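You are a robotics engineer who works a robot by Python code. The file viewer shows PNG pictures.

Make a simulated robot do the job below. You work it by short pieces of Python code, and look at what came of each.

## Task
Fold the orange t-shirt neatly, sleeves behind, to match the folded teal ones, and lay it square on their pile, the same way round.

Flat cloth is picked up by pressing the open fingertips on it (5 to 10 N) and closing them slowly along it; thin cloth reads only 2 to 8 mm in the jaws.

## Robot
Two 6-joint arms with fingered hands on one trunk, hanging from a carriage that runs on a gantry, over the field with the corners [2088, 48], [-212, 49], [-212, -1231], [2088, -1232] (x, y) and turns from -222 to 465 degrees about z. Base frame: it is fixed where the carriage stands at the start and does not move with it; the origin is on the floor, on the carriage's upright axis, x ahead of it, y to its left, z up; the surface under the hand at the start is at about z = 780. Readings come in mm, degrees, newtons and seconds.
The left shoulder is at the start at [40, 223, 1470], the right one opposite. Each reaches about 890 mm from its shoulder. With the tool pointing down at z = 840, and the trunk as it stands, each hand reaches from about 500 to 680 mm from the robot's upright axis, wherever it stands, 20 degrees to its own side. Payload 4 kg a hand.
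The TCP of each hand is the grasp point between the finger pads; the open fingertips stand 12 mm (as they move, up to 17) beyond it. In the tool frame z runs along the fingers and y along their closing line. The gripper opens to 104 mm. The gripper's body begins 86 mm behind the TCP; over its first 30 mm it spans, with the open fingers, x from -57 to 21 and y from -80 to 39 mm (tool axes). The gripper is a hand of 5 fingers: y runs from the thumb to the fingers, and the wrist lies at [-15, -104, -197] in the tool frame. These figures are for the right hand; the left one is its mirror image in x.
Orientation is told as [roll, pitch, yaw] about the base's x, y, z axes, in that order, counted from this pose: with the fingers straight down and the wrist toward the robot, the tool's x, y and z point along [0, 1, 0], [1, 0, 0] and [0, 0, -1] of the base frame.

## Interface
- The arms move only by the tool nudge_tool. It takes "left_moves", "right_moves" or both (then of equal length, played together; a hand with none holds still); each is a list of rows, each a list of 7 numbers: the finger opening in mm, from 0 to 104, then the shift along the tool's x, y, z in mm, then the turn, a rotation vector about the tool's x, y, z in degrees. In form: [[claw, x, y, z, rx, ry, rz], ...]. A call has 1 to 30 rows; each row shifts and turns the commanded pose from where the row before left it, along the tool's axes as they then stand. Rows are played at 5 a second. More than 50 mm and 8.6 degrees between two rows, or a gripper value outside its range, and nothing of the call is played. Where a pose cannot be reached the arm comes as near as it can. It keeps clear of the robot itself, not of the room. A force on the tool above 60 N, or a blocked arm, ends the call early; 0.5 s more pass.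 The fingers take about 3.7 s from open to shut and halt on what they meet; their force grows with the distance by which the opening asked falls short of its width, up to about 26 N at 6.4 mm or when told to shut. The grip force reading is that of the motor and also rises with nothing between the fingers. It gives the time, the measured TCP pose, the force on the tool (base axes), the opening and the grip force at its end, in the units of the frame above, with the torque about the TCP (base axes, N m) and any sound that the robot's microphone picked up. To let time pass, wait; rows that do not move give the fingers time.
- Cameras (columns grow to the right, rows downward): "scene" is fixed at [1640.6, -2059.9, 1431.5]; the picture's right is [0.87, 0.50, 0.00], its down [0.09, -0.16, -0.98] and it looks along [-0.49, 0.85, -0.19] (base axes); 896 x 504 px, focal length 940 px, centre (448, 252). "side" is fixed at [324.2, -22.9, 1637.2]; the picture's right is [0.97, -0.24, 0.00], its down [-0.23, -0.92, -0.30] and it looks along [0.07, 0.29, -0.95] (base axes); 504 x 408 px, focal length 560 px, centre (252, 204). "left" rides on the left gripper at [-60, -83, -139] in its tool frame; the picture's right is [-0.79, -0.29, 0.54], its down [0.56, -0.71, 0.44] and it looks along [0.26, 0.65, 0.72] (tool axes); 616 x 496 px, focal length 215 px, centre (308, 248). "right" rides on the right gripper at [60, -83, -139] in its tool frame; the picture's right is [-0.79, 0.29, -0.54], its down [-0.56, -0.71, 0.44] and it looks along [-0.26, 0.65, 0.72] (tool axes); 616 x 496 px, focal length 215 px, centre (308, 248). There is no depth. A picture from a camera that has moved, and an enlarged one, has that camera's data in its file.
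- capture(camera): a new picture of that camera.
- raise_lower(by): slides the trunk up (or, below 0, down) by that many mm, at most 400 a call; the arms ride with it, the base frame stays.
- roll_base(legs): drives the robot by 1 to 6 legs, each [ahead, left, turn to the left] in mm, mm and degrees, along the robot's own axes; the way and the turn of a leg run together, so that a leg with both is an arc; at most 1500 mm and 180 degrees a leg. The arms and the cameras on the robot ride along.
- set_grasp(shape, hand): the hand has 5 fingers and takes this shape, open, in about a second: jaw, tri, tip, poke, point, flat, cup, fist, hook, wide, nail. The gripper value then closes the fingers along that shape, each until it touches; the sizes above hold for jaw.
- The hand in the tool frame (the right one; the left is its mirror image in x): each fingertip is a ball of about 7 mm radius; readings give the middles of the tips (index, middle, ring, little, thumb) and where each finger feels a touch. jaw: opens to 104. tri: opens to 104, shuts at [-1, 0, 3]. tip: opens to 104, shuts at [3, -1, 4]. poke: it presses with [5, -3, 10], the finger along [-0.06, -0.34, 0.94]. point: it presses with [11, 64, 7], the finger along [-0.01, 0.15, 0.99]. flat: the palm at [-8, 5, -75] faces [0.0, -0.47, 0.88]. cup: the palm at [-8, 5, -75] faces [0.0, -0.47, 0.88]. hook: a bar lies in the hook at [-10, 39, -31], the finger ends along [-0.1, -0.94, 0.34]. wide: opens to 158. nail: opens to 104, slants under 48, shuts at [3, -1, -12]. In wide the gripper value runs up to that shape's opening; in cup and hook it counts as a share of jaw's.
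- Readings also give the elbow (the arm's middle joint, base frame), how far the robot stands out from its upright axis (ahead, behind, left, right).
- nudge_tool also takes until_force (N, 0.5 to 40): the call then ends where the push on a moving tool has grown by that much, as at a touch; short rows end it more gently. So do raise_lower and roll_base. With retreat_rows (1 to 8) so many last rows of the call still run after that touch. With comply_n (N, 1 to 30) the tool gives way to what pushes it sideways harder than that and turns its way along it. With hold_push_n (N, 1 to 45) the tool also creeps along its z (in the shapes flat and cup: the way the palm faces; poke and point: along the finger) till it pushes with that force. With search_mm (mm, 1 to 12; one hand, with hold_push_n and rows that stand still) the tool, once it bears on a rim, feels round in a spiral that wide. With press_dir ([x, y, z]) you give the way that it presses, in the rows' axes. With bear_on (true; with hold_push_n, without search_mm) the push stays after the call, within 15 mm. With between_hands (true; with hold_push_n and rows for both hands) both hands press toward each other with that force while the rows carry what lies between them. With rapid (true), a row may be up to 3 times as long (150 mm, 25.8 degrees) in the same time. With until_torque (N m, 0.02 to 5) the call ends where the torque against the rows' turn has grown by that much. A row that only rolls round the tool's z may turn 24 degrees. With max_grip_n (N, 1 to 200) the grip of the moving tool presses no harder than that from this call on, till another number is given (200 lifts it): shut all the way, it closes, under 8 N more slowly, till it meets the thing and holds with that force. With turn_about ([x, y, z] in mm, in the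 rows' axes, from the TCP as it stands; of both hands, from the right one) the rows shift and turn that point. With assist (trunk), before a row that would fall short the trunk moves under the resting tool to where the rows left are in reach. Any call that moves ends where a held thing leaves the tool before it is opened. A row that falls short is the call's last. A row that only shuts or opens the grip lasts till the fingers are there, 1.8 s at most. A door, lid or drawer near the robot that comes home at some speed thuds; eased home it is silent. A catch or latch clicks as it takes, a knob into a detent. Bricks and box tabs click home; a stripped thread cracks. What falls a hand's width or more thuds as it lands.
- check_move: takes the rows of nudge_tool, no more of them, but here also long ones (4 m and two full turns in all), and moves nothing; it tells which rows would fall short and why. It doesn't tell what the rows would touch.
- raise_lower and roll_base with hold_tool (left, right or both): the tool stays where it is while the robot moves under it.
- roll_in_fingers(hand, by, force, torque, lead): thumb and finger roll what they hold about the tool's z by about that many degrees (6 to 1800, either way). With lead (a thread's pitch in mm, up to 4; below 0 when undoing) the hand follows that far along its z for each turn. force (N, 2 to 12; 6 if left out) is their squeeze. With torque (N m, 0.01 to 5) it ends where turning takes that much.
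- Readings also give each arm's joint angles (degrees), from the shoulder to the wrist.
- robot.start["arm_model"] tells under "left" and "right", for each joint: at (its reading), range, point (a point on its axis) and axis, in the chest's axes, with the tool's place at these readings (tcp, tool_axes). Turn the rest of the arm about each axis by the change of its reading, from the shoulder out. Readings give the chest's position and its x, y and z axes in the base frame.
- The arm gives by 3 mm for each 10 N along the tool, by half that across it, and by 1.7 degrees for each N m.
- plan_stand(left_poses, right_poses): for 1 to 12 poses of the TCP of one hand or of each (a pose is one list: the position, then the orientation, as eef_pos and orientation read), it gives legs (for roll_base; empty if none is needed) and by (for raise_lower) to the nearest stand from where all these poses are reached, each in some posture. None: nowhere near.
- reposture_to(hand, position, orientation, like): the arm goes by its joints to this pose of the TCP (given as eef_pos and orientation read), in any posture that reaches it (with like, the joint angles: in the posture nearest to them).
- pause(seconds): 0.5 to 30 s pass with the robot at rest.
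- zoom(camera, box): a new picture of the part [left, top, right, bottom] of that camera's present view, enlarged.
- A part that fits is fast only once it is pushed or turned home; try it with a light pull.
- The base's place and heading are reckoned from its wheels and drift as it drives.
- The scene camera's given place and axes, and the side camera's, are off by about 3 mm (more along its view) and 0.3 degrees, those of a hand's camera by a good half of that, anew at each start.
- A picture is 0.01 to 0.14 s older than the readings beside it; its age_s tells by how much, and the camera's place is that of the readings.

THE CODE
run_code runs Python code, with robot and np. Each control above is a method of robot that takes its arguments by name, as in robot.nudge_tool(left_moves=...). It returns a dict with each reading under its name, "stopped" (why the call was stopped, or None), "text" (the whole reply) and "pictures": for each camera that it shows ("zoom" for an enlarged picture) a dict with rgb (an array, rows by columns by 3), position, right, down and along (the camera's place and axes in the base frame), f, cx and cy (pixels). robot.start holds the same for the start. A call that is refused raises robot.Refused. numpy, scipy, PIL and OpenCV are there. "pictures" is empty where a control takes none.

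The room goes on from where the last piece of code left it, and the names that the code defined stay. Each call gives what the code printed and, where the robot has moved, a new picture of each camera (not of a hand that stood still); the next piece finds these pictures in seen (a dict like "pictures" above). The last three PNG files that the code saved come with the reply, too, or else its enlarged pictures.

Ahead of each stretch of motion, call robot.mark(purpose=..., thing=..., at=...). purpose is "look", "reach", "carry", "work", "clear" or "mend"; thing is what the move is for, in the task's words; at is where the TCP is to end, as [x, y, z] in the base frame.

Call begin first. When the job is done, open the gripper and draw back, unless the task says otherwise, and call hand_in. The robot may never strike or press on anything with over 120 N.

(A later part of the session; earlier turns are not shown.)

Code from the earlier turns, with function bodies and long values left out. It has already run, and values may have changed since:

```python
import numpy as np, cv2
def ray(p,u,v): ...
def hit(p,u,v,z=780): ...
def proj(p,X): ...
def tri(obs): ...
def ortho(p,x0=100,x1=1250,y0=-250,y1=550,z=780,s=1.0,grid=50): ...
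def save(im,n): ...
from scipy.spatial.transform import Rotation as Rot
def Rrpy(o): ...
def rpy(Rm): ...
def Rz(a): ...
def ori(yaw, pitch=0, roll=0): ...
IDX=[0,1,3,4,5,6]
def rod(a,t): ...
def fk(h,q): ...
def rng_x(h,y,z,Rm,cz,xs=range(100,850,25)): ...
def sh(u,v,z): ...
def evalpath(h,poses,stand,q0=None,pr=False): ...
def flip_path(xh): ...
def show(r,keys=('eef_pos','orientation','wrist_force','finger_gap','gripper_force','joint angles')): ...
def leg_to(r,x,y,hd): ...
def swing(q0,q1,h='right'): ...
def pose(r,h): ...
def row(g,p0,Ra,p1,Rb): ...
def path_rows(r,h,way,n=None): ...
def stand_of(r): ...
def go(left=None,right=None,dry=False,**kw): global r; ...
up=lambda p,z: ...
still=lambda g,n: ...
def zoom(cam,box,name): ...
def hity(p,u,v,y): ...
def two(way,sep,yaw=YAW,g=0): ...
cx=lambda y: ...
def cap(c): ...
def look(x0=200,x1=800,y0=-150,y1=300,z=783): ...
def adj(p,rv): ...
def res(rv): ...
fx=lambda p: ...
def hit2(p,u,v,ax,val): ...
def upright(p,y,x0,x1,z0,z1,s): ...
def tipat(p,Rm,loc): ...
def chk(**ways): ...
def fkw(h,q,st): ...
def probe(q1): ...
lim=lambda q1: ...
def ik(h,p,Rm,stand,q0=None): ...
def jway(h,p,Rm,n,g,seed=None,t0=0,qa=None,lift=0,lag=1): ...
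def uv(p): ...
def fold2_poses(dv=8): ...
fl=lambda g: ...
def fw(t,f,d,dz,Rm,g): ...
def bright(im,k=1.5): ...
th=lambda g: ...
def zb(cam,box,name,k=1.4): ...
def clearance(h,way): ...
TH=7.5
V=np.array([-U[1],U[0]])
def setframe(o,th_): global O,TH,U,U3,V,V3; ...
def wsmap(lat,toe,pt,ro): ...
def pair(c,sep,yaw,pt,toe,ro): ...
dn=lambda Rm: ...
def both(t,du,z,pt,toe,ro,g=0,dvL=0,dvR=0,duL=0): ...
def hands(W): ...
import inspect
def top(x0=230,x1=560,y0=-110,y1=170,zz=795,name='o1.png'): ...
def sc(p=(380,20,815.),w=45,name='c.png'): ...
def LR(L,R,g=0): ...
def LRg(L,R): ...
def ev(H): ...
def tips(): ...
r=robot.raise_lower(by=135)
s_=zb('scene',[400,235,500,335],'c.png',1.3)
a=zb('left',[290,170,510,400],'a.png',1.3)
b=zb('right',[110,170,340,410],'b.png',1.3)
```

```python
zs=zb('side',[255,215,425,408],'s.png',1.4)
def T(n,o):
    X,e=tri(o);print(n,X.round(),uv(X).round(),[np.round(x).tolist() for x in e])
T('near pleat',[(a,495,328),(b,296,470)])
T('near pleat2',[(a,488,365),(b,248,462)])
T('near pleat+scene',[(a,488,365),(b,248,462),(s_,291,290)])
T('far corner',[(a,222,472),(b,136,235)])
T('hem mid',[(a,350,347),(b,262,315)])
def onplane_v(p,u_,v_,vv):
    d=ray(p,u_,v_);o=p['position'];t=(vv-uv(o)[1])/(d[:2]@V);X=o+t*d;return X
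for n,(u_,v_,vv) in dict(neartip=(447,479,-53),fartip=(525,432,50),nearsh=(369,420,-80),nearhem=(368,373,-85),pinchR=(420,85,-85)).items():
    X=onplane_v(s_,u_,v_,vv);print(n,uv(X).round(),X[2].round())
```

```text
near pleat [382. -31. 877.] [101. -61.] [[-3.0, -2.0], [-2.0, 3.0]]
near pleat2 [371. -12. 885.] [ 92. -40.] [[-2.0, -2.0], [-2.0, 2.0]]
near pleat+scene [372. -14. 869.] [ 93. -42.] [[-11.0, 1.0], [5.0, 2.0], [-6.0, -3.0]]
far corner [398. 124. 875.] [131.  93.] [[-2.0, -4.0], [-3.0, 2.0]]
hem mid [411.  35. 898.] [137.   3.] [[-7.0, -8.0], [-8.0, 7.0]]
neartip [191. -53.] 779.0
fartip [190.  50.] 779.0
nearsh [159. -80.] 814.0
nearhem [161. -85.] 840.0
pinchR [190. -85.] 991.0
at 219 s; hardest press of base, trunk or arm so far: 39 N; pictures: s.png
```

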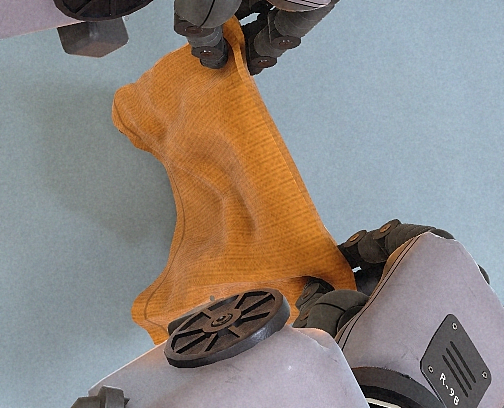

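```python
pL,RL=pose(r,'left');pR,RR=pose(r,'right')
SEP=float(np.linalg.norm((pL-pR)[:2]));print(SEP,np.degrees(np.arctan2(*(pL-pR)[1::-1]))-90)
RL0=Rz(-TH)@RL;RR0=Rz(-TH)@RR
def rigid(c,yaw,dl,sep=None,dz=2.5,xt=0):
    sep=sep or SEP
    d=Rz(yaw)@np.array([0,sep/2,0])+np.array([0,0,dz]);c=np.array(c,float);P=Rot.from_euler('y',-dl,degrees=True).as_matrix()
    return (c+d,Rz(yaw-xt)@P@RL0),(c-d,Rz(yaw+xt)@P@RR0)
st=stand_of(r);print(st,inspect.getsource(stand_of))
q0={h:np.array(r[h+'_joint angles'])[IDX] for h in ('left','right')}
b0=np.array(r['robot x, y, heading'][:2]);hd=r['robot x, y, heading'][2];cz=r['chest position'][2]
def feas(fwd,zr,dl,xt=0):
    c=np.r_[b0+Rz(hd)[:2,:2]@[fwd,0],cz+zr];A,B=rigid(c,hd,dl,xt=xt)
    return min(evalpath('left',[A],st,q0['left'])[0],evalpath('right',[B],st,q0['right'])[0])
for dl in (30,45,60):
    print('dl',dl,'   fwd',list(range(440,820,40)))
    for zr in (-340,-380,-420,-460,-500,-540,-580,-620):
        print(zr,[int(round(feas(f,zr,dl))) for f in range(440,820,40)])
```

```text
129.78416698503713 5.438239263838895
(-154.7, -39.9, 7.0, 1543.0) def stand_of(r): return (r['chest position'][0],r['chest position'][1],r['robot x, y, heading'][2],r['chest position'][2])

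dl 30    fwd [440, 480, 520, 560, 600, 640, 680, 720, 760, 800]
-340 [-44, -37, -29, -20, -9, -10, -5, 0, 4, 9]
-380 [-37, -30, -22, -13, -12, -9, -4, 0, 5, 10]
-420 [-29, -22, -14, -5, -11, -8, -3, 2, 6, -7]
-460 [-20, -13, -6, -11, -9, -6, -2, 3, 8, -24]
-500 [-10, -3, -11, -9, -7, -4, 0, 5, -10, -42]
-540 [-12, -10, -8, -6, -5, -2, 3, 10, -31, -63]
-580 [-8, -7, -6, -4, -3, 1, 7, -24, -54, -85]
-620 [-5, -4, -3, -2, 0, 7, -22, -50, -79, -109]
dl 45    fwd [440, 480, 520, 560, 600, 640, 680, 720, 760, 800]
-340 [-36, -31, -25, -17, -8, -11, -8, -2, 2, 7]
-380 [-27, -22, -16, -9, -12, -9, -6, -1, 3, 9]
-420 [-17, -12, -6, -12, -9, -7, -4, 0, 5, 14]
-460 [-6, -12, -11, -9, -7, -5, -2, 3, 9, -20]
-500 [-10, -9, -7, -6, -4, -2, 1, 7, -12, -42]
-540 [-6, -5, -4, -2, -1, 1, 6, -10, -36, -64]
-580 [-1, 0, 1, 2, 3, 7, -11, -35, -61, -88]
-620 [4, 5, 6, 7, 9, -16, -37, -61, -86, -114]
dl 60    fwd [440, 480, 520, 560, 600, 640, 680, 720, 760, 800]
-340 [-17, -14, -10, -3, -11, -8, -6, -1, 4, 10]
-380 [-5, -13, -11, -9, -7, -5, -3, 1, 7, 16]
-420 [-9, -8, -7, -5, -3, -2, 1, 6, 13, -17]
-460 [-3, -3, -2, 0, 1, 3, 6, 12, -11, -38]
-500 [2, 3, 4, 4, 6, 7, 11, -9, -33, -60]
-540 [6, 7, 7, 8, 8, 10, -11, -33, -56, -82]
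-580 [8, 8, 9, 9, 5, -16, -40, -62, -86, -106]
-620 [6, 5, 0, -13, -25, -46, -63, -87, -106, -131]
at 219 s; hardest press of base, trunk or arm so far: 39 N; pictures: none, as the robot has not moved
```

```python
for dl,xt in ((40,8),(40,12),(50,6),(50,10),(60,6)):
    print('dl',dl,'xt',xt,'   fwd',list(range(440,820,40)))
    for zr in (-340,-380,-420,-460,-500,-540,-580,-620):
        print(zr,[int(round(feas(f,zr,dl,xt))) for f in range(440,820,40)])
```

```text
dl 40 xt 8    fwd [440, 480, 520, 560, 600, 640, 680, 720, 760, 800]
-340 [-22, -16, -9, -12, -9, -6, -2, 3, 7, 12]
-380 [-14, -9, -12, -10, -7, -5, -1, 4, 8, 14]
-420 [-5, -12, -10, -7, -5, -3, 0, 5, 10, -8]
-460 [-11, -9, -7, -5, -3, -1, 2, 7, 13, -26]
-500 [-7, -5, -4, -2, -1, 1, 5, 10, -16, -46]
-540 [-4, -2, -1, 0, 1, 3, 9, -10, -38, -68]
-580 [0, 1, 2, 2, 4, 8, -9, -34, -62, -91]
-620 [3, 4, 4, 6, 8, -12, -35, -60, -87, -115]
dl 40 xt 12    fwd [440, 480, 520, 560, 600, 640, 680, 720, 760, 800]
-340 [-14, -8, -12, -9, -6, -3, 1, 5, 10, 14]
-380 [-6, -12, -9, -7, -4, -2, 2, 6, 10, 16]
-420 [-11, -9, -6, -4, -2, -1, 3, 7, 12, -14]
-460 [-8, -6, -4, -2, -1, 1, 5, 9, 17, -31]
-500 [-4, -3, -1, 0, 1, 3, 7, 13, -21, -51]
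-540 [-1, 0, 1, 2, 3, 5, 11, -14, -42, -72]
-580 [2, 3, 3, 4, 5, 10, -13, -38, -65, -94]
-620 [5, 5, 6, 7, 10, -15, -38, -63, -90, -118]
dl 50 xt 6    fwd [440, 480, 520, 560, 600, 640, 680, 720, 760, 800]
-340 [-18, -13, -7, -12, -9, -6, -3, 1, 6, 11]
-380 [-8, -4, -11, -9, -6, -4, -2, 3, 7, 14]
-420 [-12, -10, -8, -6, -4, -2, 0, 5, 10, -9]
-460 [-7, -6, -4, -3, -1, 0, 3, 8, 16, -29]
-500 [-3, -2, -1, 0, 1, 3, 7, 13, -22, -50]
-540 [1, 2, 3, 4, 5, 7, 13, -19, -45, -73]
-580 [5, 6, 6, 7, 8, 14, -21, -44, -69, -96]
-620 [8, 9, 9, 10, -7, -26, -47, -70, -94, -121]
dl 50 xt 10    fwd [440, 480, 520, 560, 600, 640, 680, 720, 760, 800]
-340 [-9, -4, -11, -8, -6, -3, 0, 4, 8, 14]
-380 [-13, -10, -8, -5, -4, -2, 1, 6, 10, 17]
-420 [-8, -6, -4, -3, -1, 0, 3, 8, 13, -14]
-460 [-4, -3, -1, 0, 1, 2, 5, 11, -4, -33]
-500 [0, 1, 2, 2, 4, 5, 9, 16, -26, -54]
-540 [3, 4, 4, 5, 6, 8, 15, -23, -48, -76]
-580 [7, 7, 7, 8, 9, -2, -23, -47, -72, -99]
-620 [9, 10, 10, 10, -9, -28, -49, -72, -97, -123]
dl 60 xt 6    fwd [440, 480, 520, 560, 600, 640, 680, 720, 760, 800]
-340 [-5, -12, -10, -8, -6, -4, -1, 3, 8, 14]
-380 [-10, -8, -6, -4, -3, -1, 1, 6, 11, -2]
-420 [-4, -3, -2, -1, 0, 2, 4, 9, 16, -21]
-460 [0, 1, 2, 3, 4, 5, 8, 14, -14, -41]
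-500 [5, 5, 6, 6, 7, 8, 13, -12, -36, -62]
-540 [8, 8, 8, 9, 10, 12, -13, -35, -59, -85]
-580 [10, 10, 10, 10, 10, -18, -38, -59, -83, -108]
-620 [11, 11, 9, -11, -26, -44, -63, -84, -108, -132]
at 219 s; hardest press of base, trunk or arm so far: 39 N; pictures: none, as the robot has not moved
```

```python
def stroke(W,yaw=None,g=0):
    # W: (t, centre, dl, xt[, g[, sep]])
    L=[];Rr=[]
    for w in W:
        A,B=rigid(w[1],yaw,w[2],xt=w[3],sep=(w[5] if len(w)>5 else None));gg=w[4] if len(w)>4 else g
        L.append((w[0],A[0],A[1],gg));Rr.append((w[0],B[0],B[1],gg))
    return dict(left=L,right=Rr)
def body(fwd,lat,z):
    x,y,h=r['robot x, y, heading'];return np.r_[np.array([x,y])+Rz(h)[:2,:2]@[fwd,lat],z]
c0=(pL+pR)/2;print(Rz(-hd)[:2,:2]@(c0[:2]-b0))
H=stroke([(6,body(668,2,1045),10,3),(12,body(708,1,1085),28,6),(18,body(725,0,1110),45,8)],yaw=hd)
print(ev(H),clearance('left',H['left'])[0].max())
```

```text
[622.4   6.1]
([(np.float64(3.2), 28, 6), (np.float64(1.7), 28, 6)], 'every row is in reach') 200.0
at 219 s; hardest press of base, trunk or arm so far: 39 N; pictures: scene, side
```

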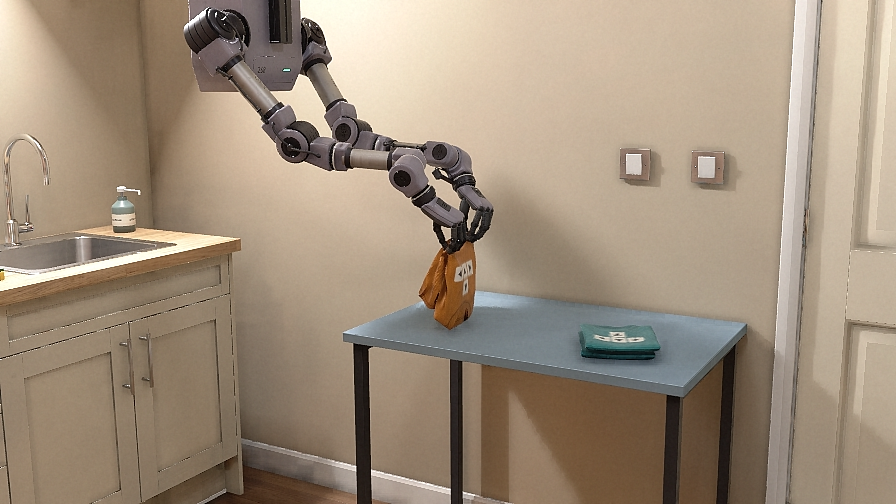

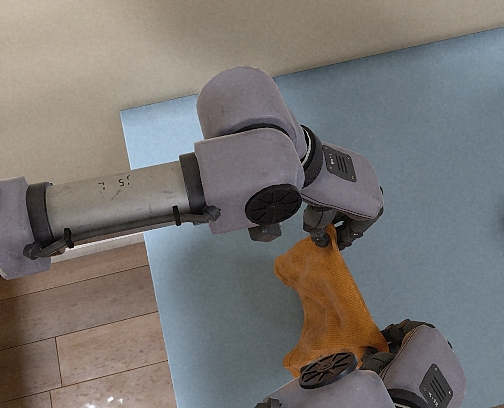

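```python
SEP=128.5
H=stroke([(6,body(668,2,1045),10,3),(12,body(708,1,1085),28,6),(18,body(725,0,1110),45,8)],yaw=hd)
robot.mark(purpose='carry',thing='orange t-shirt',at=[850,165,1020])
go(**H);tips()
c=proj(cap('scene'),body(725,0,1010));s_=zb('scene',[int(c[0]-50),int(c[1]-55),int(c[0]+50),int(c[1]+55)],'c.png',1.3)
a=zb('left',[250,150,616,496],'a.png',1.4);b=zb('right',[0,150,370,496],'b.png',1.4)
```

```text
t 222.8 stopped None base [-154.5, -41.0, 7.0] chest [-154.6, -39.9, 1543.0]
  left eef_pos=[ 557.2  111.7 1113.7] orientation=[  0.2 -40.5 -21. ] wrist_force=[ 0.2 -0.2 -1.3] finger_gap=0.0 gripper_force=14.4 joint angles=[ 29.8  -9.4   0.   62.6  48.3 -27.9 -58.8]
  right eef_pos=[ 572.1  -16.3 1108.2] orientation=[ -0.3 -40.3  35.4] wrist_force=[-0.3 -0.1 -0.6] finger_gap=7.5 gripper_force=6.2 joint angles=[ 29.8  -8.9   0.   61.9  49.8 -27.9 -60. ]
left [[293.0, 57.0, 1113.0], [300.0, 70.0, 1112.0], [301.0, 89.0, 1115.0], [301.0, 107.0, 1124.0], [282.0, 68.0, 1104.0]] {}
right [[299.0, -53.0, 1113.0], [305.0, -66.0, 1111.0], [308.0, -84.0, 1111.0], [311.0, -103.0, 1122.0], [287.0, -65.0, 1101.0]] {}
at 224 s; hardest press of base, trunk or arm so far: 39 N; pictures: scene, right, left, side, c.png, a.png, b.png
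```

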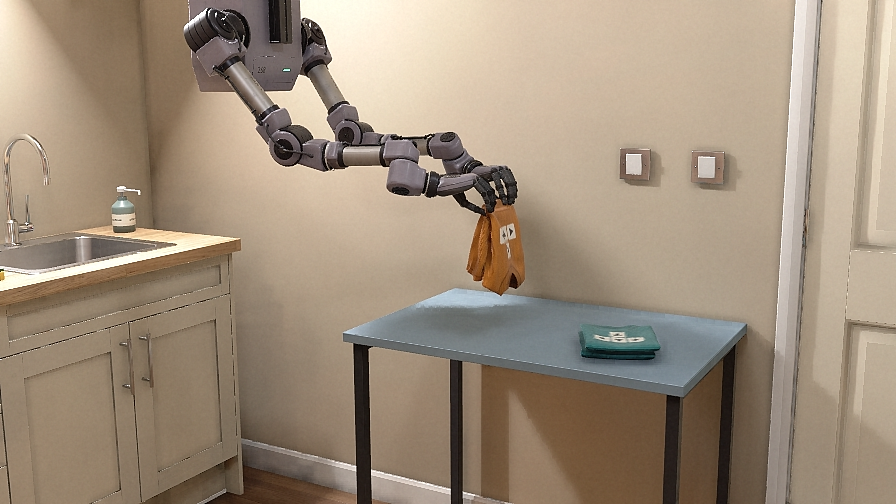

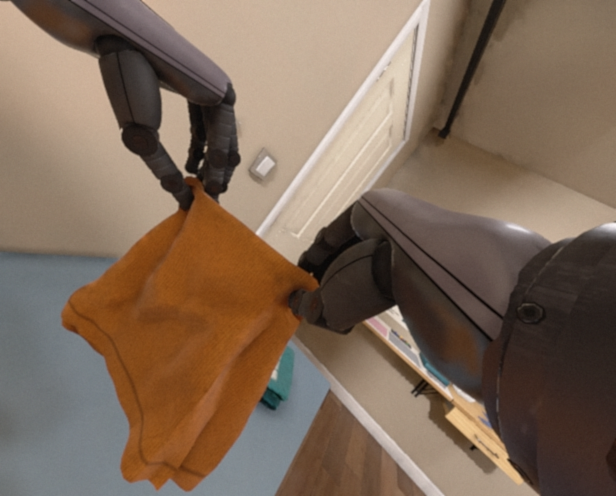

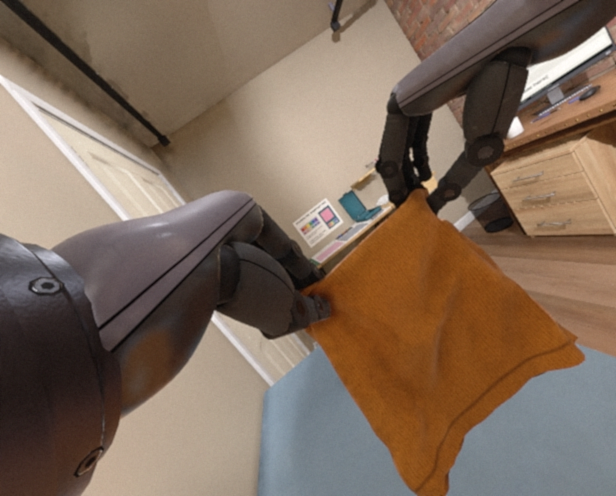

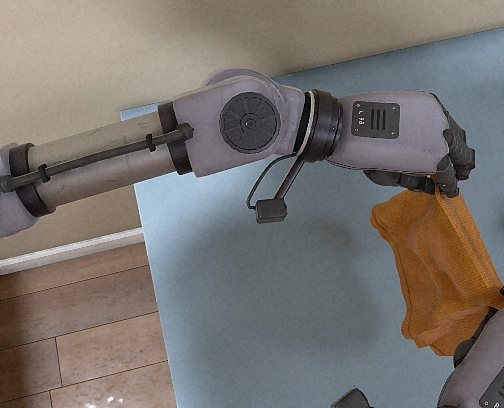

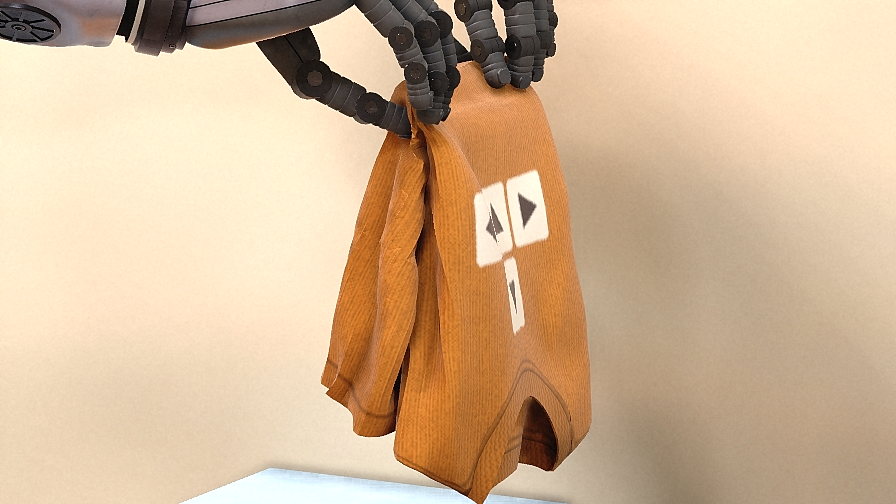

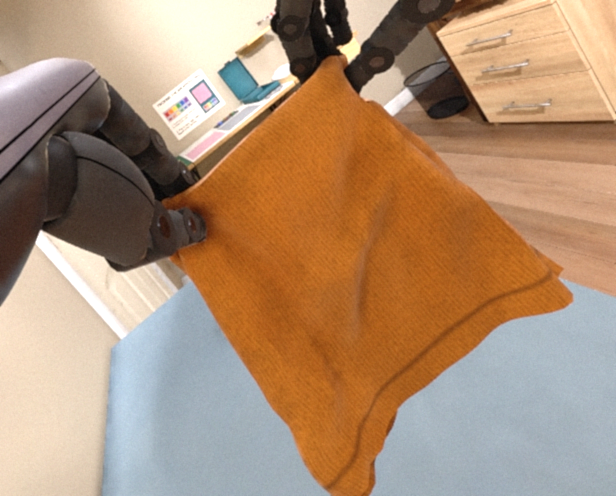

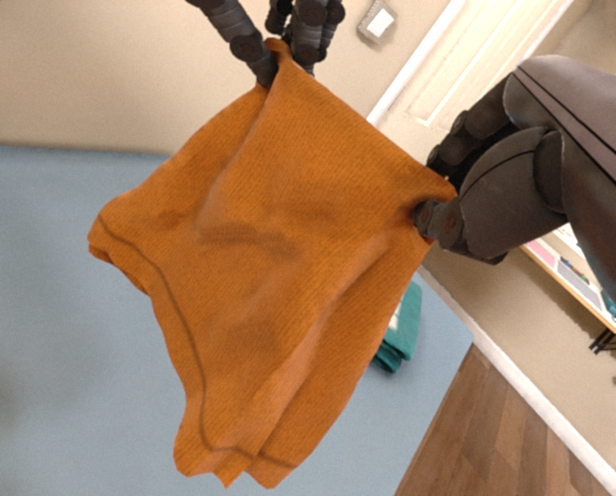

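```python
pc=(np.array(r['left_eef_pos'])+np.array(r['right_eef_pos']))/2
def rel(X): d=Rz(-hd)@(X-pc);return d.round()
def T(n,o):
    X,e=tri(o);print(n,rel(X),[np.round(x).tolist() for x in e])
T('near pleat',[(a,571,298),(b,178,468)])
T('near pleat b',[(a,563,268),(b,226,487)])
T('far corner',[(a,345,496),(b,90,243)])
T('far notch',[(a,396,412),(b,148,293)])
sf=fx(s_)
def onplane_l(p,u_,v_,ll):
    d=ray(p,u_,v_);o=p['position'];n=Rz(hd)@[0,1,0];t=(ll-(o-pc)@n)/(d@n);return o+t*d
for n,(u_,v_,vv) in dict(neartip=(478,503,-53),fartip=(553,471,50),nearsh=(396,457,-80),farsh=(590,425,80),nearhem=(375,436,-85),pleat=(322,383,-42),pinchR=(415,135,-85)).items():
    print(n,rel(onplane_l(sf,u_,v_,vv)))
print(r['stands out'])
PD=114.5;F=np.array([944.6,-34]);DS=Rz(PD)[:2,0];DW=Rz(PD)[:2,1]
def pw(s,w,z): return np.r_[F+s*DS+w*DW,z]
def sw(p): d=np.array(p[:2])-F;return np.array([d@DS,d@DW])
for n,p in dict(sh1=(779.5,102),sh2=(942,176),t1=(800,139),t2=(896.5,181),f1=(867,-68),f2=(1022,0)).items(): print(n,sw(p).round())
```

```text
near pleat [ -61.  -55. -149.] [[-3.0, -1.0], [-3.0, 2.0]]
near pleat b [ -50.  -75. -153.] [[-3.0, -2.0], [-3.0, 4.0]]
far corner [ -26.   93. -167.] [[3.0, 4.0], [3.0, -2.0]]
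far notch [ -19.   42. -168.] [[-1.0, -1.0], [-2.0, 1.0]]
neartip [  33.  -53. -220.]
fartip [  42.   50. -223.]
nearsh [  -4.  -80. -191.]
farsh [  54.   80. -201.]
nearhem [ -15.  -85. -179.]
pleat [ -63.  -42. -162.]
pinchR [  9. -85. -13.]
[760.0, 90.0, 290.0, 290.0]
sh1 [192.  94.]
sh2 [192. -85.]
t1 [217.  60.]
t2 [216. -45.]
f1 [ 1. 85.]
f2 [ -1. -85.]
at 224 s; hardest press of base, trunk or arm so far: 39 N; pictures: none, as the robot has not moved
```

```python
PD=115.0;DS=Rz(PD)[:2,0];DW=Rz(PD)[:2,1]
B=pw(-510,1,0);leg=leg_to(r,B[0],B[1],PD);print(B,leg)
legs=[[leg[0]/2,leg[1]/2,leg[2]/2]]*2
robot.mark(purpose='carry',thing='orange t-shirt',at=[float(x) for x in pw(215,1,1110)])
r=robot.roll_base(legs=legs);show(r)
print(sw(r['left_eef_pos']),sw(r['right_eef_pos']))
```

```text
[1159.2 -496.6    0. ] [277.7246597987752, -1595.9014476503905, 108.0]
t 231.8 stopped None base [1156.2, -499.9, 115.9] chest [1154.5, -497.6, 1543.0]
  left eef_pos=[ 783.   128.6 1113.3] orientation=[  0.1 -40.5  87.7] wrist_force=[-0.1  0.3 -0.9] finger_gap=0.0 gripper_force=14.4 joint angles=[ 29.9  -9.4   0.   62.3  48.6 -27.9 -58.9]
  right eef_pos=[ 898.9  184.1 1108.8] orientation=[ -0.3 -40.2 144.1] wrist_force=[ 0.3 -0.2 -0.4] finger_gap=2.2 gripper_force=6.4 joint angles=[ 30.   -8.8   0.   61.7  49.8 -28.  -60. ]
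[215.7  77.7] [217.  -50.8]
at 232 s; hardest press of base, trunk or arm so far: 39 N; pictures: scene, right, left, side
```

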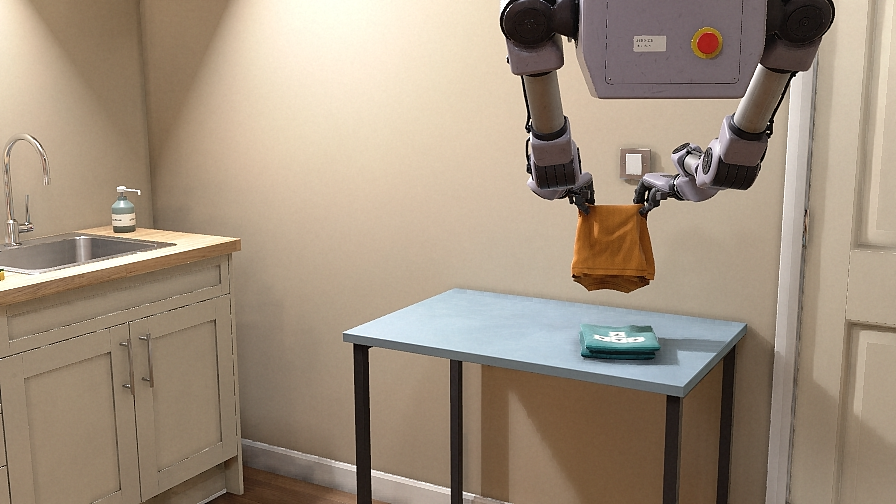

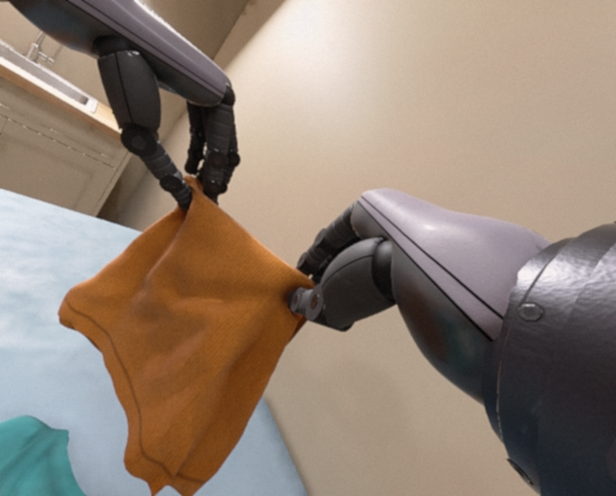

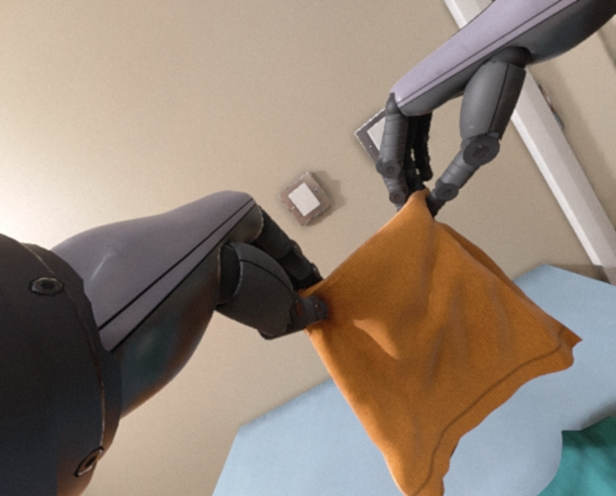

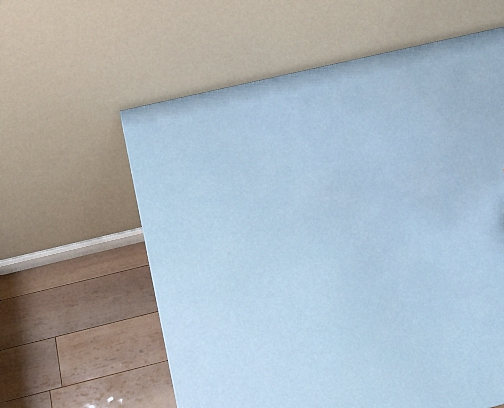

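```python
print(r['left_fingertips'],r['right_fingertips'])
s_=zb('scene',[530,190,710,370],'c.png',1.3)
a=zb('left',[370,150,490,270],'a.png',1.5);b=zb('right',[240,230,360,350],'b.png',1.5)
```

```text
[[-5.6, 5.0, 5.2], [9.3, 4.9, 5.9], [26.0, 1.3, 0.6], [43.0, 1.0, -12.7], [2.3, -12.7, 2.9]] [[5.7, 10.4, 4.0], [-10.3, 8.5, 4.4], [-26.2, 1.2, -0.1], [-44.0, 4.0, -12.4], [1.1, -7.7, 2.7]]
at 233 s; hardest press of base, trunk or arm so far: 39 N; pictures: c.png, a.png, b.png
```

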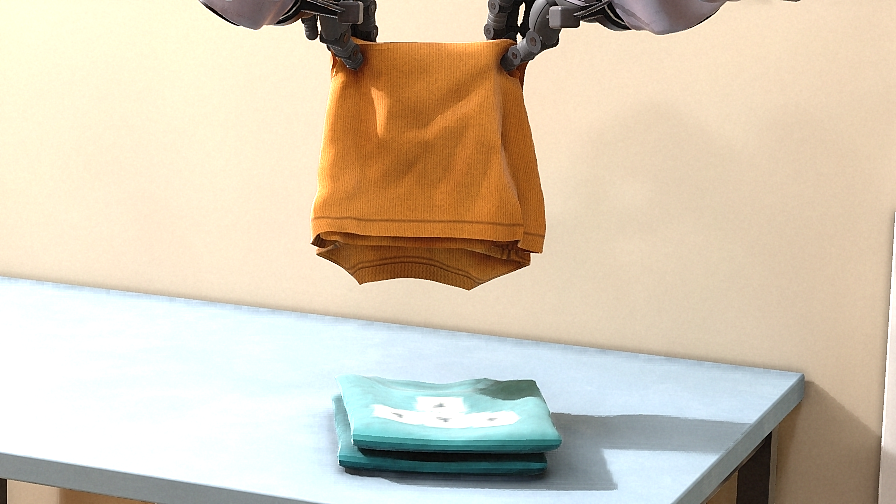

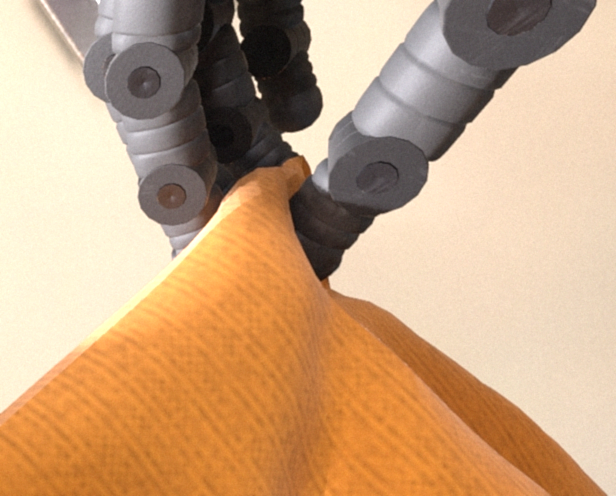

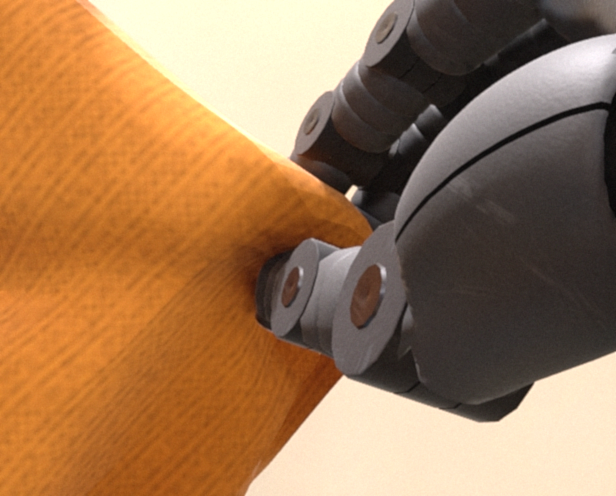

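```python
a=zb('left',[516,400,616,481],'a.png',1.3);b=zb('right',[0,400,119,496],'b.png',1.3)
sf=fx(s_)
def on_s(p,u_,v_,ss):
    d=ray(p,u_,v_);o=p['position'];t=(ss-sw(o)[0])/(d[:2]@DS);X=o+t*d;return np.r_[sw(X),X[2]].round(1)
for n,(u_,v_,ss) in dict(tipL=(360,284,255),tipR=(470,290,250),shL=(318,253,260),shR=(530,265,215),hemL=(311,243,190),hemR=(543,252,195),topL=(333,50,210),topR=(526,70,220),
   tealFL=(352,440,0),tealFR=(562,442,0),tealSL=(337,377,192),tealSR=(535,381,192),teal2FL=(338,462,5),teal2FR=(548,462,5)).items(): print(n,on_s(sf,u_,v_,ss))
for h in ('left','right'):
    p,R=pose(r,h);t=np.array(r[h+'_fingertips'])[4]@R.T+p;print(h,'thumb',sw(t).round(1),t[2].round(1),proj(sf,t).round(1))
z=zb('scene',[565,190,675,230],'c.png',1.3)
for h in ('left','right'):
    p,R=pose(r,h);t=np.array(r[h+'_fingertips'])@R.T+p
    im=cv2.imread('c.png')
    for q in proj(fx(z),t): cv2.circle(im,(int(q[0]),int(q[1])),4,(0,0,255),-1)
    cv2.imwrite('c.png',im)
```

```text
tipL [255.   70.3 886.4]
tipR [250.  -29.2 883. ]
shL [260.  108.9 914.1]
shR [215.  -78.1 914.7]
hemL [190.  118.7 938.3]
hemR [195.  -86.5 931.1]
topL [ 210.   101.1 1109.5]
topR [ 220.   -69.8 1090.9]
tealFL [  0.   91.  811.7]
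tealFR [ -0.  -80.8 812.9]
tealSL [192.   93.4 814.5]
tealSR [192.  -82.7 813.4]
teal2FL [  5.  101.9 791. ]
teal2FR [  5.  -70.7 794.1]
left thumb [209.8  83.4] 1102.8 [352.9  57.6]
right thumb [212.8 -51.8] 1101.8 [506.7  58.9]
at 233 s; hardest press of base, trunk or arm so far: 39 N; pictures: a.png, b.png, c.png
```

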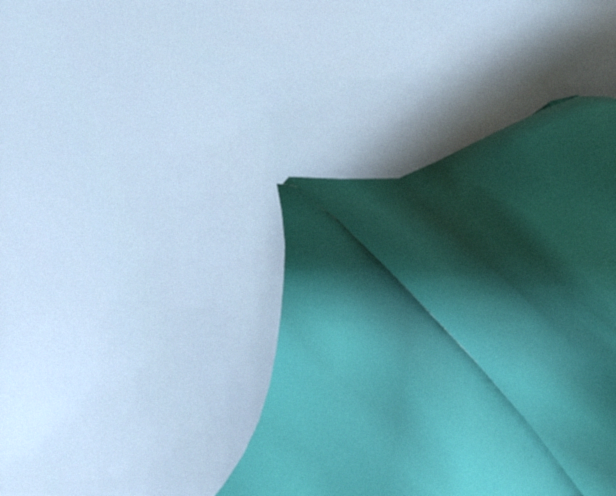

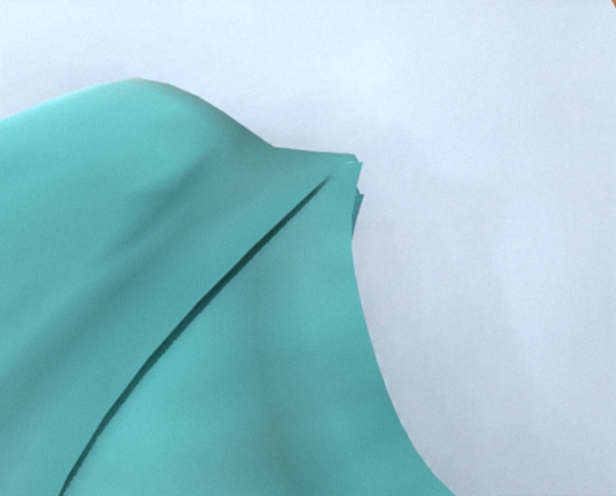

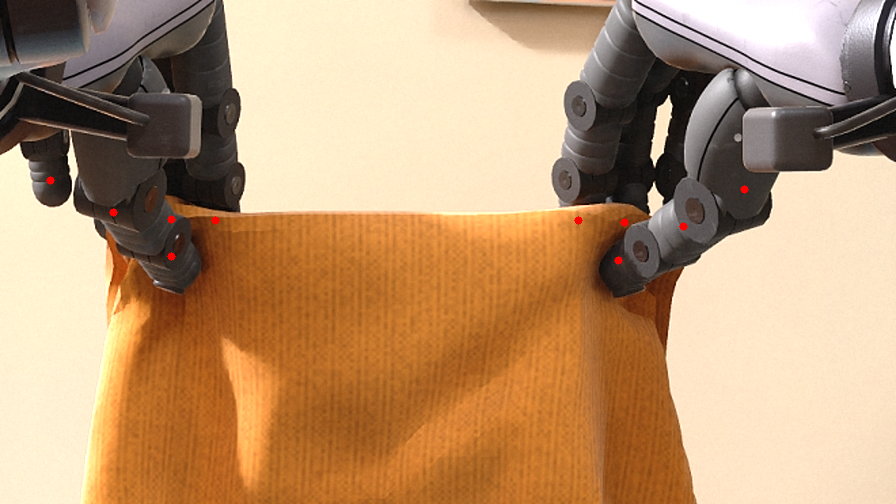

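```python
for zz in (806,812):
    print(zz,'R tip',sw(hit(a,279,185,zz)).round(1),'R shoulder',sw(hit(a,570,97,zz)).round(1),'L tip',sw(hit(b,360,162,zz)).round(1),'L shoulder',sw(hit(b,135,79,zz)).round(1))
# stroke check from the lowered trunk
st=list(stand_of(r));q0={h:np.array(r[h+'_joint angles'])[IDX] for h in ('left','right')}
def simcheck(W,cz):
    s2=tuple(st[:3])+(cz,)
    out=[]
    for w in W:
        A,B=rigid(w[0],PD,w[1],xt=w[2])
        out.append((evalpath('left',[A],s2,q0['left'])[0],evalpath('right',[B],s2,q0['right'])[0]))
    return [(float(x),float(y)) for x,y in out]
W=[(pw(215,3.5,1025),45,8),(pw(185,3.5,1003),47,8),(pw(140,3.5,965),50,8),(pw(95,3.5,918),54,7),(pw(50,3.5,870),57,6),(pw(25,3.5,842),58,5),(pw(12,3.5,830),58,5),(pw(-30,3.5,845),58,5)]
for cz in (1420,1440,1455):print(cz,simcheck(W,cz))
```

```text
806 R tip [220.6 -42.9] R shoulder [199.3 -83.1] L tip [224.   61.7] L shoulder [203.8 102.2]
812 R tip [217.8 -40.6] R shoulder [196.8 -80.1] L tip [221.1  59.4] L shoulder [201.2  99.2]
1420 [(4.1, 5.8), (1.6, 3.3), (0.4, 2.5), (3.4, 5.6), (7.4, 9.4), (8.6, 10.5), (9.0, 10.7), (8.2, 10.1)]
1440 [(5.0, 6.7), (2.7, 4.4), (1.7, 3.7), (5.0, 7.1), (8.5, 10.4), (9.3, 11.0), (9.6, 11.1), (9.0, 10.7)]
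1455 [(5.8, 7.4), (3.6, 5.3), (2.8, 4.7), (6.2, 8.3), (9.1, 10.9), (9.7, 11.2), (9.9, 10.5), (9.4, 11.0)]
at 233 s; hardest press of base, trunk or arm so far: 39 N; pictures: none, as the robot has not moved
```

```python
robot.mark(purpose='carry',thing='orange t-shirt',at=[float(x) for x in pw(12,4.5,830)])
r=robot.raise_lower(by=-88);show(r)
H=stroke([(4,pw(214,5,996),46,8),(8,pw(192,4.5,979),48,8),(13,pw(148,4.5,970),52,8),(18,pw(108,4.5,954),55,7)],yaw=PD)
print(ev(H))
go(**H)
def back(name='c.png',box=(545,235,695,375)): return zb('scene',list(box),name,1.2)
s_=back()
a=zb('left',[250,150,616,496],'a.png',1.4);b=zb('right',[0,150,370,496],'b.png',1.4)
```

```text
t 234.6 stopped None base [1155.7, -500.3, 115.8] chest [1153.8, -498.1, 1454.9]
  left eef_pos=[ 783.2  128.6 1026.3] orientation=[  0.1 -40.5  87.6] wrist_force=[-0.2  0.1 -0.5] finger_gap=0.0 gripper_force=14.4 joint angles=[ 29.9  -9.5   0.   62.5  48.3 -28.  -58.7]
  right eef_pos=[ 898.1  183.5 1021.1] orientation=[ -0.2 -40.2 144.1] wrist_force=[ 0.5 -0.3 -0.4] finger_gap=2.2 gripper_force=6.1 joint angles=[ 30.   -8.9   0.   61.8  49.7 -28.  -59.8]
([(np.float64(3.7), 25, 4), (np.float64(5.5), 25, 3)], 'every row is in reach')
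t 239.5 stopped None base [1155.7, -500.3, 115.8] chest [1153.8, -498.2, 1454.9]
  left eef_pos=[836.4  34.2 955.5] orientation=[  5.6 -50.   84.2] wrist_force=[-0.2  0.  -0.8] finger_gap=0.0 gripper_force=14.3 joint angles=[  10.2   -6.6    0.    74.3   88.2  -25.3 -100.2]
  right eef_pos=[953.3  89.  950.8] orientation=[ -5.2 -49.5 145.9] wrist_force=[ 0.7  0.  -0.8] finger_gap=2.5 gripper_force=6.3 joint angles=[  9.7  -4.7   0.   74.7  89.4 -24.8 -99.3]
at 240 s; hardest press of base, trunk or arm so far: 39 N; pictures: scene, right, left, side, c.png, a.png, b.png
```

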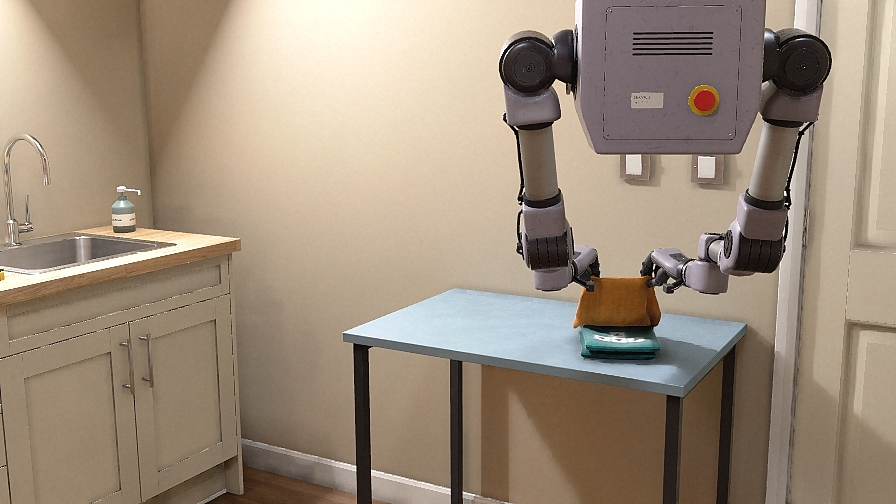

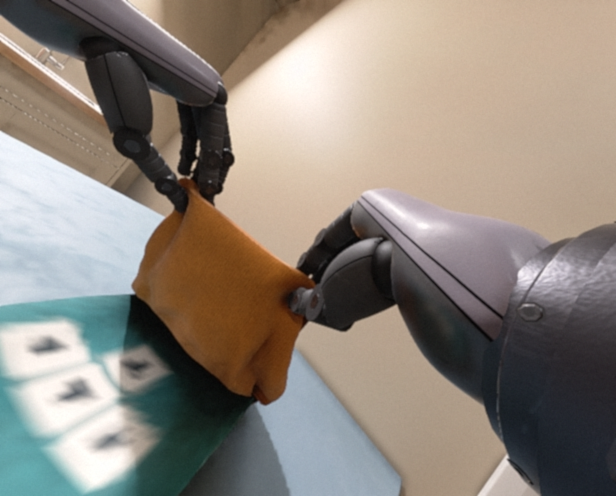

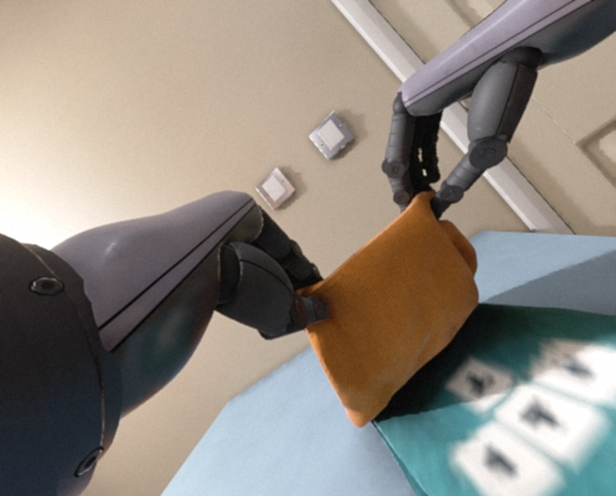

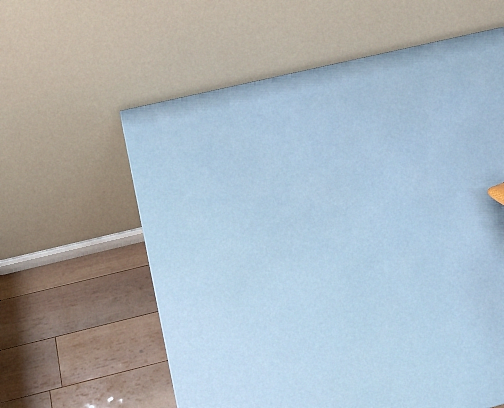

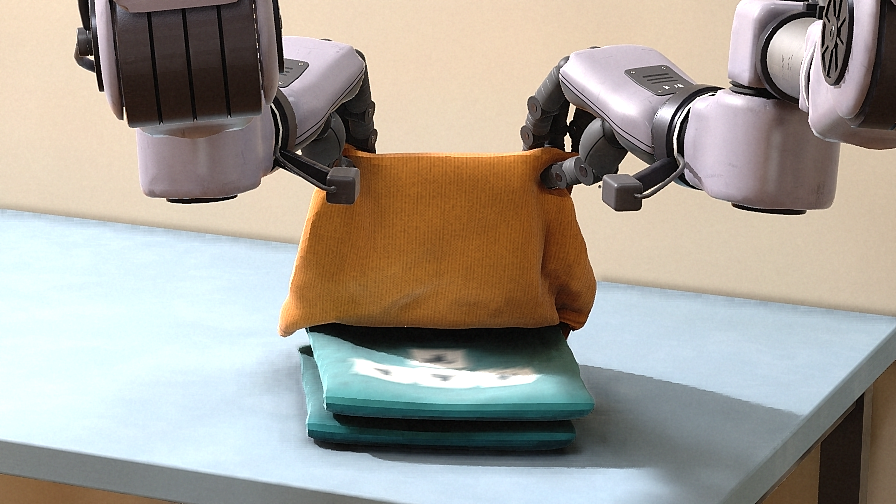

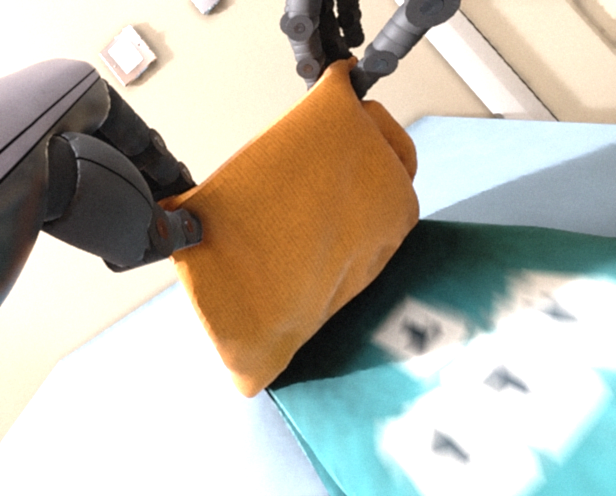

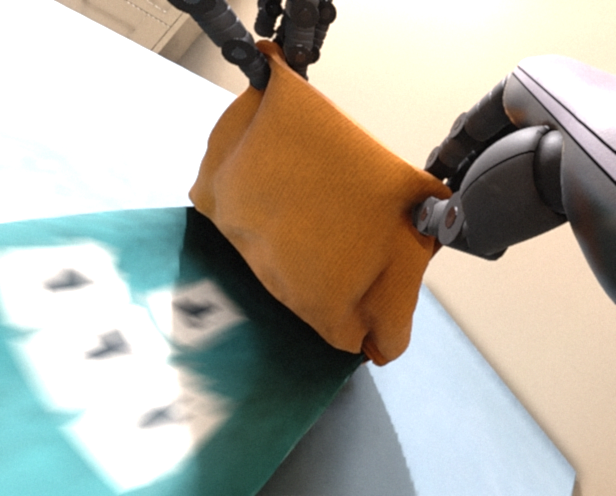

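```python
H=stroke([(5,pw(74,4.5,922),57,6),(10,pw(44,4.5,880),58,5),(15,pw(24,4.5,842),58,5)],yaw=PD)
print(ev(H))
go(**H)
s_=back(box=(555,275,690,375))
a=zb('left',[250,150,616,450],'a.png',1.2);b=zb('right',[0,150,370,450],'b.png',1.2)
```

```text
([(np.float64(4.7), 25, 5), (np.float64(6.7), 25, 5)], 'every row is in reach')
t 243.8 stopped None base [1155.7, -500.3, 115.8] chest [1153.7, -498.0, 1454.9]
  left eef_pos=[871.9 -41.6 844.7] orientation=[  6.9 -53.   84.6] wrist_force=[-0.7  0.5  0.1] finger_gap=0.0 gripper_force=14.1 joint angles=[  11.7   -1.1    0.    40.1  142.3  -44.5 -156.4]
  right eef_pos=[988.1  14.1 839.8] orientation=[ -7.7 -52.5 145.5] wrist_force=[0.5 0.3 0.5] finger_gap=2.5 gripper_force=6.3 joint angles=[  11.5    0.1    0.    39.2  145.2  -44.6 -158.4]
at 245 s; hardest press of base, trunk or arm so far: 39 N; pictures: scene, right, left, side, c.png, a.png, b.png
```

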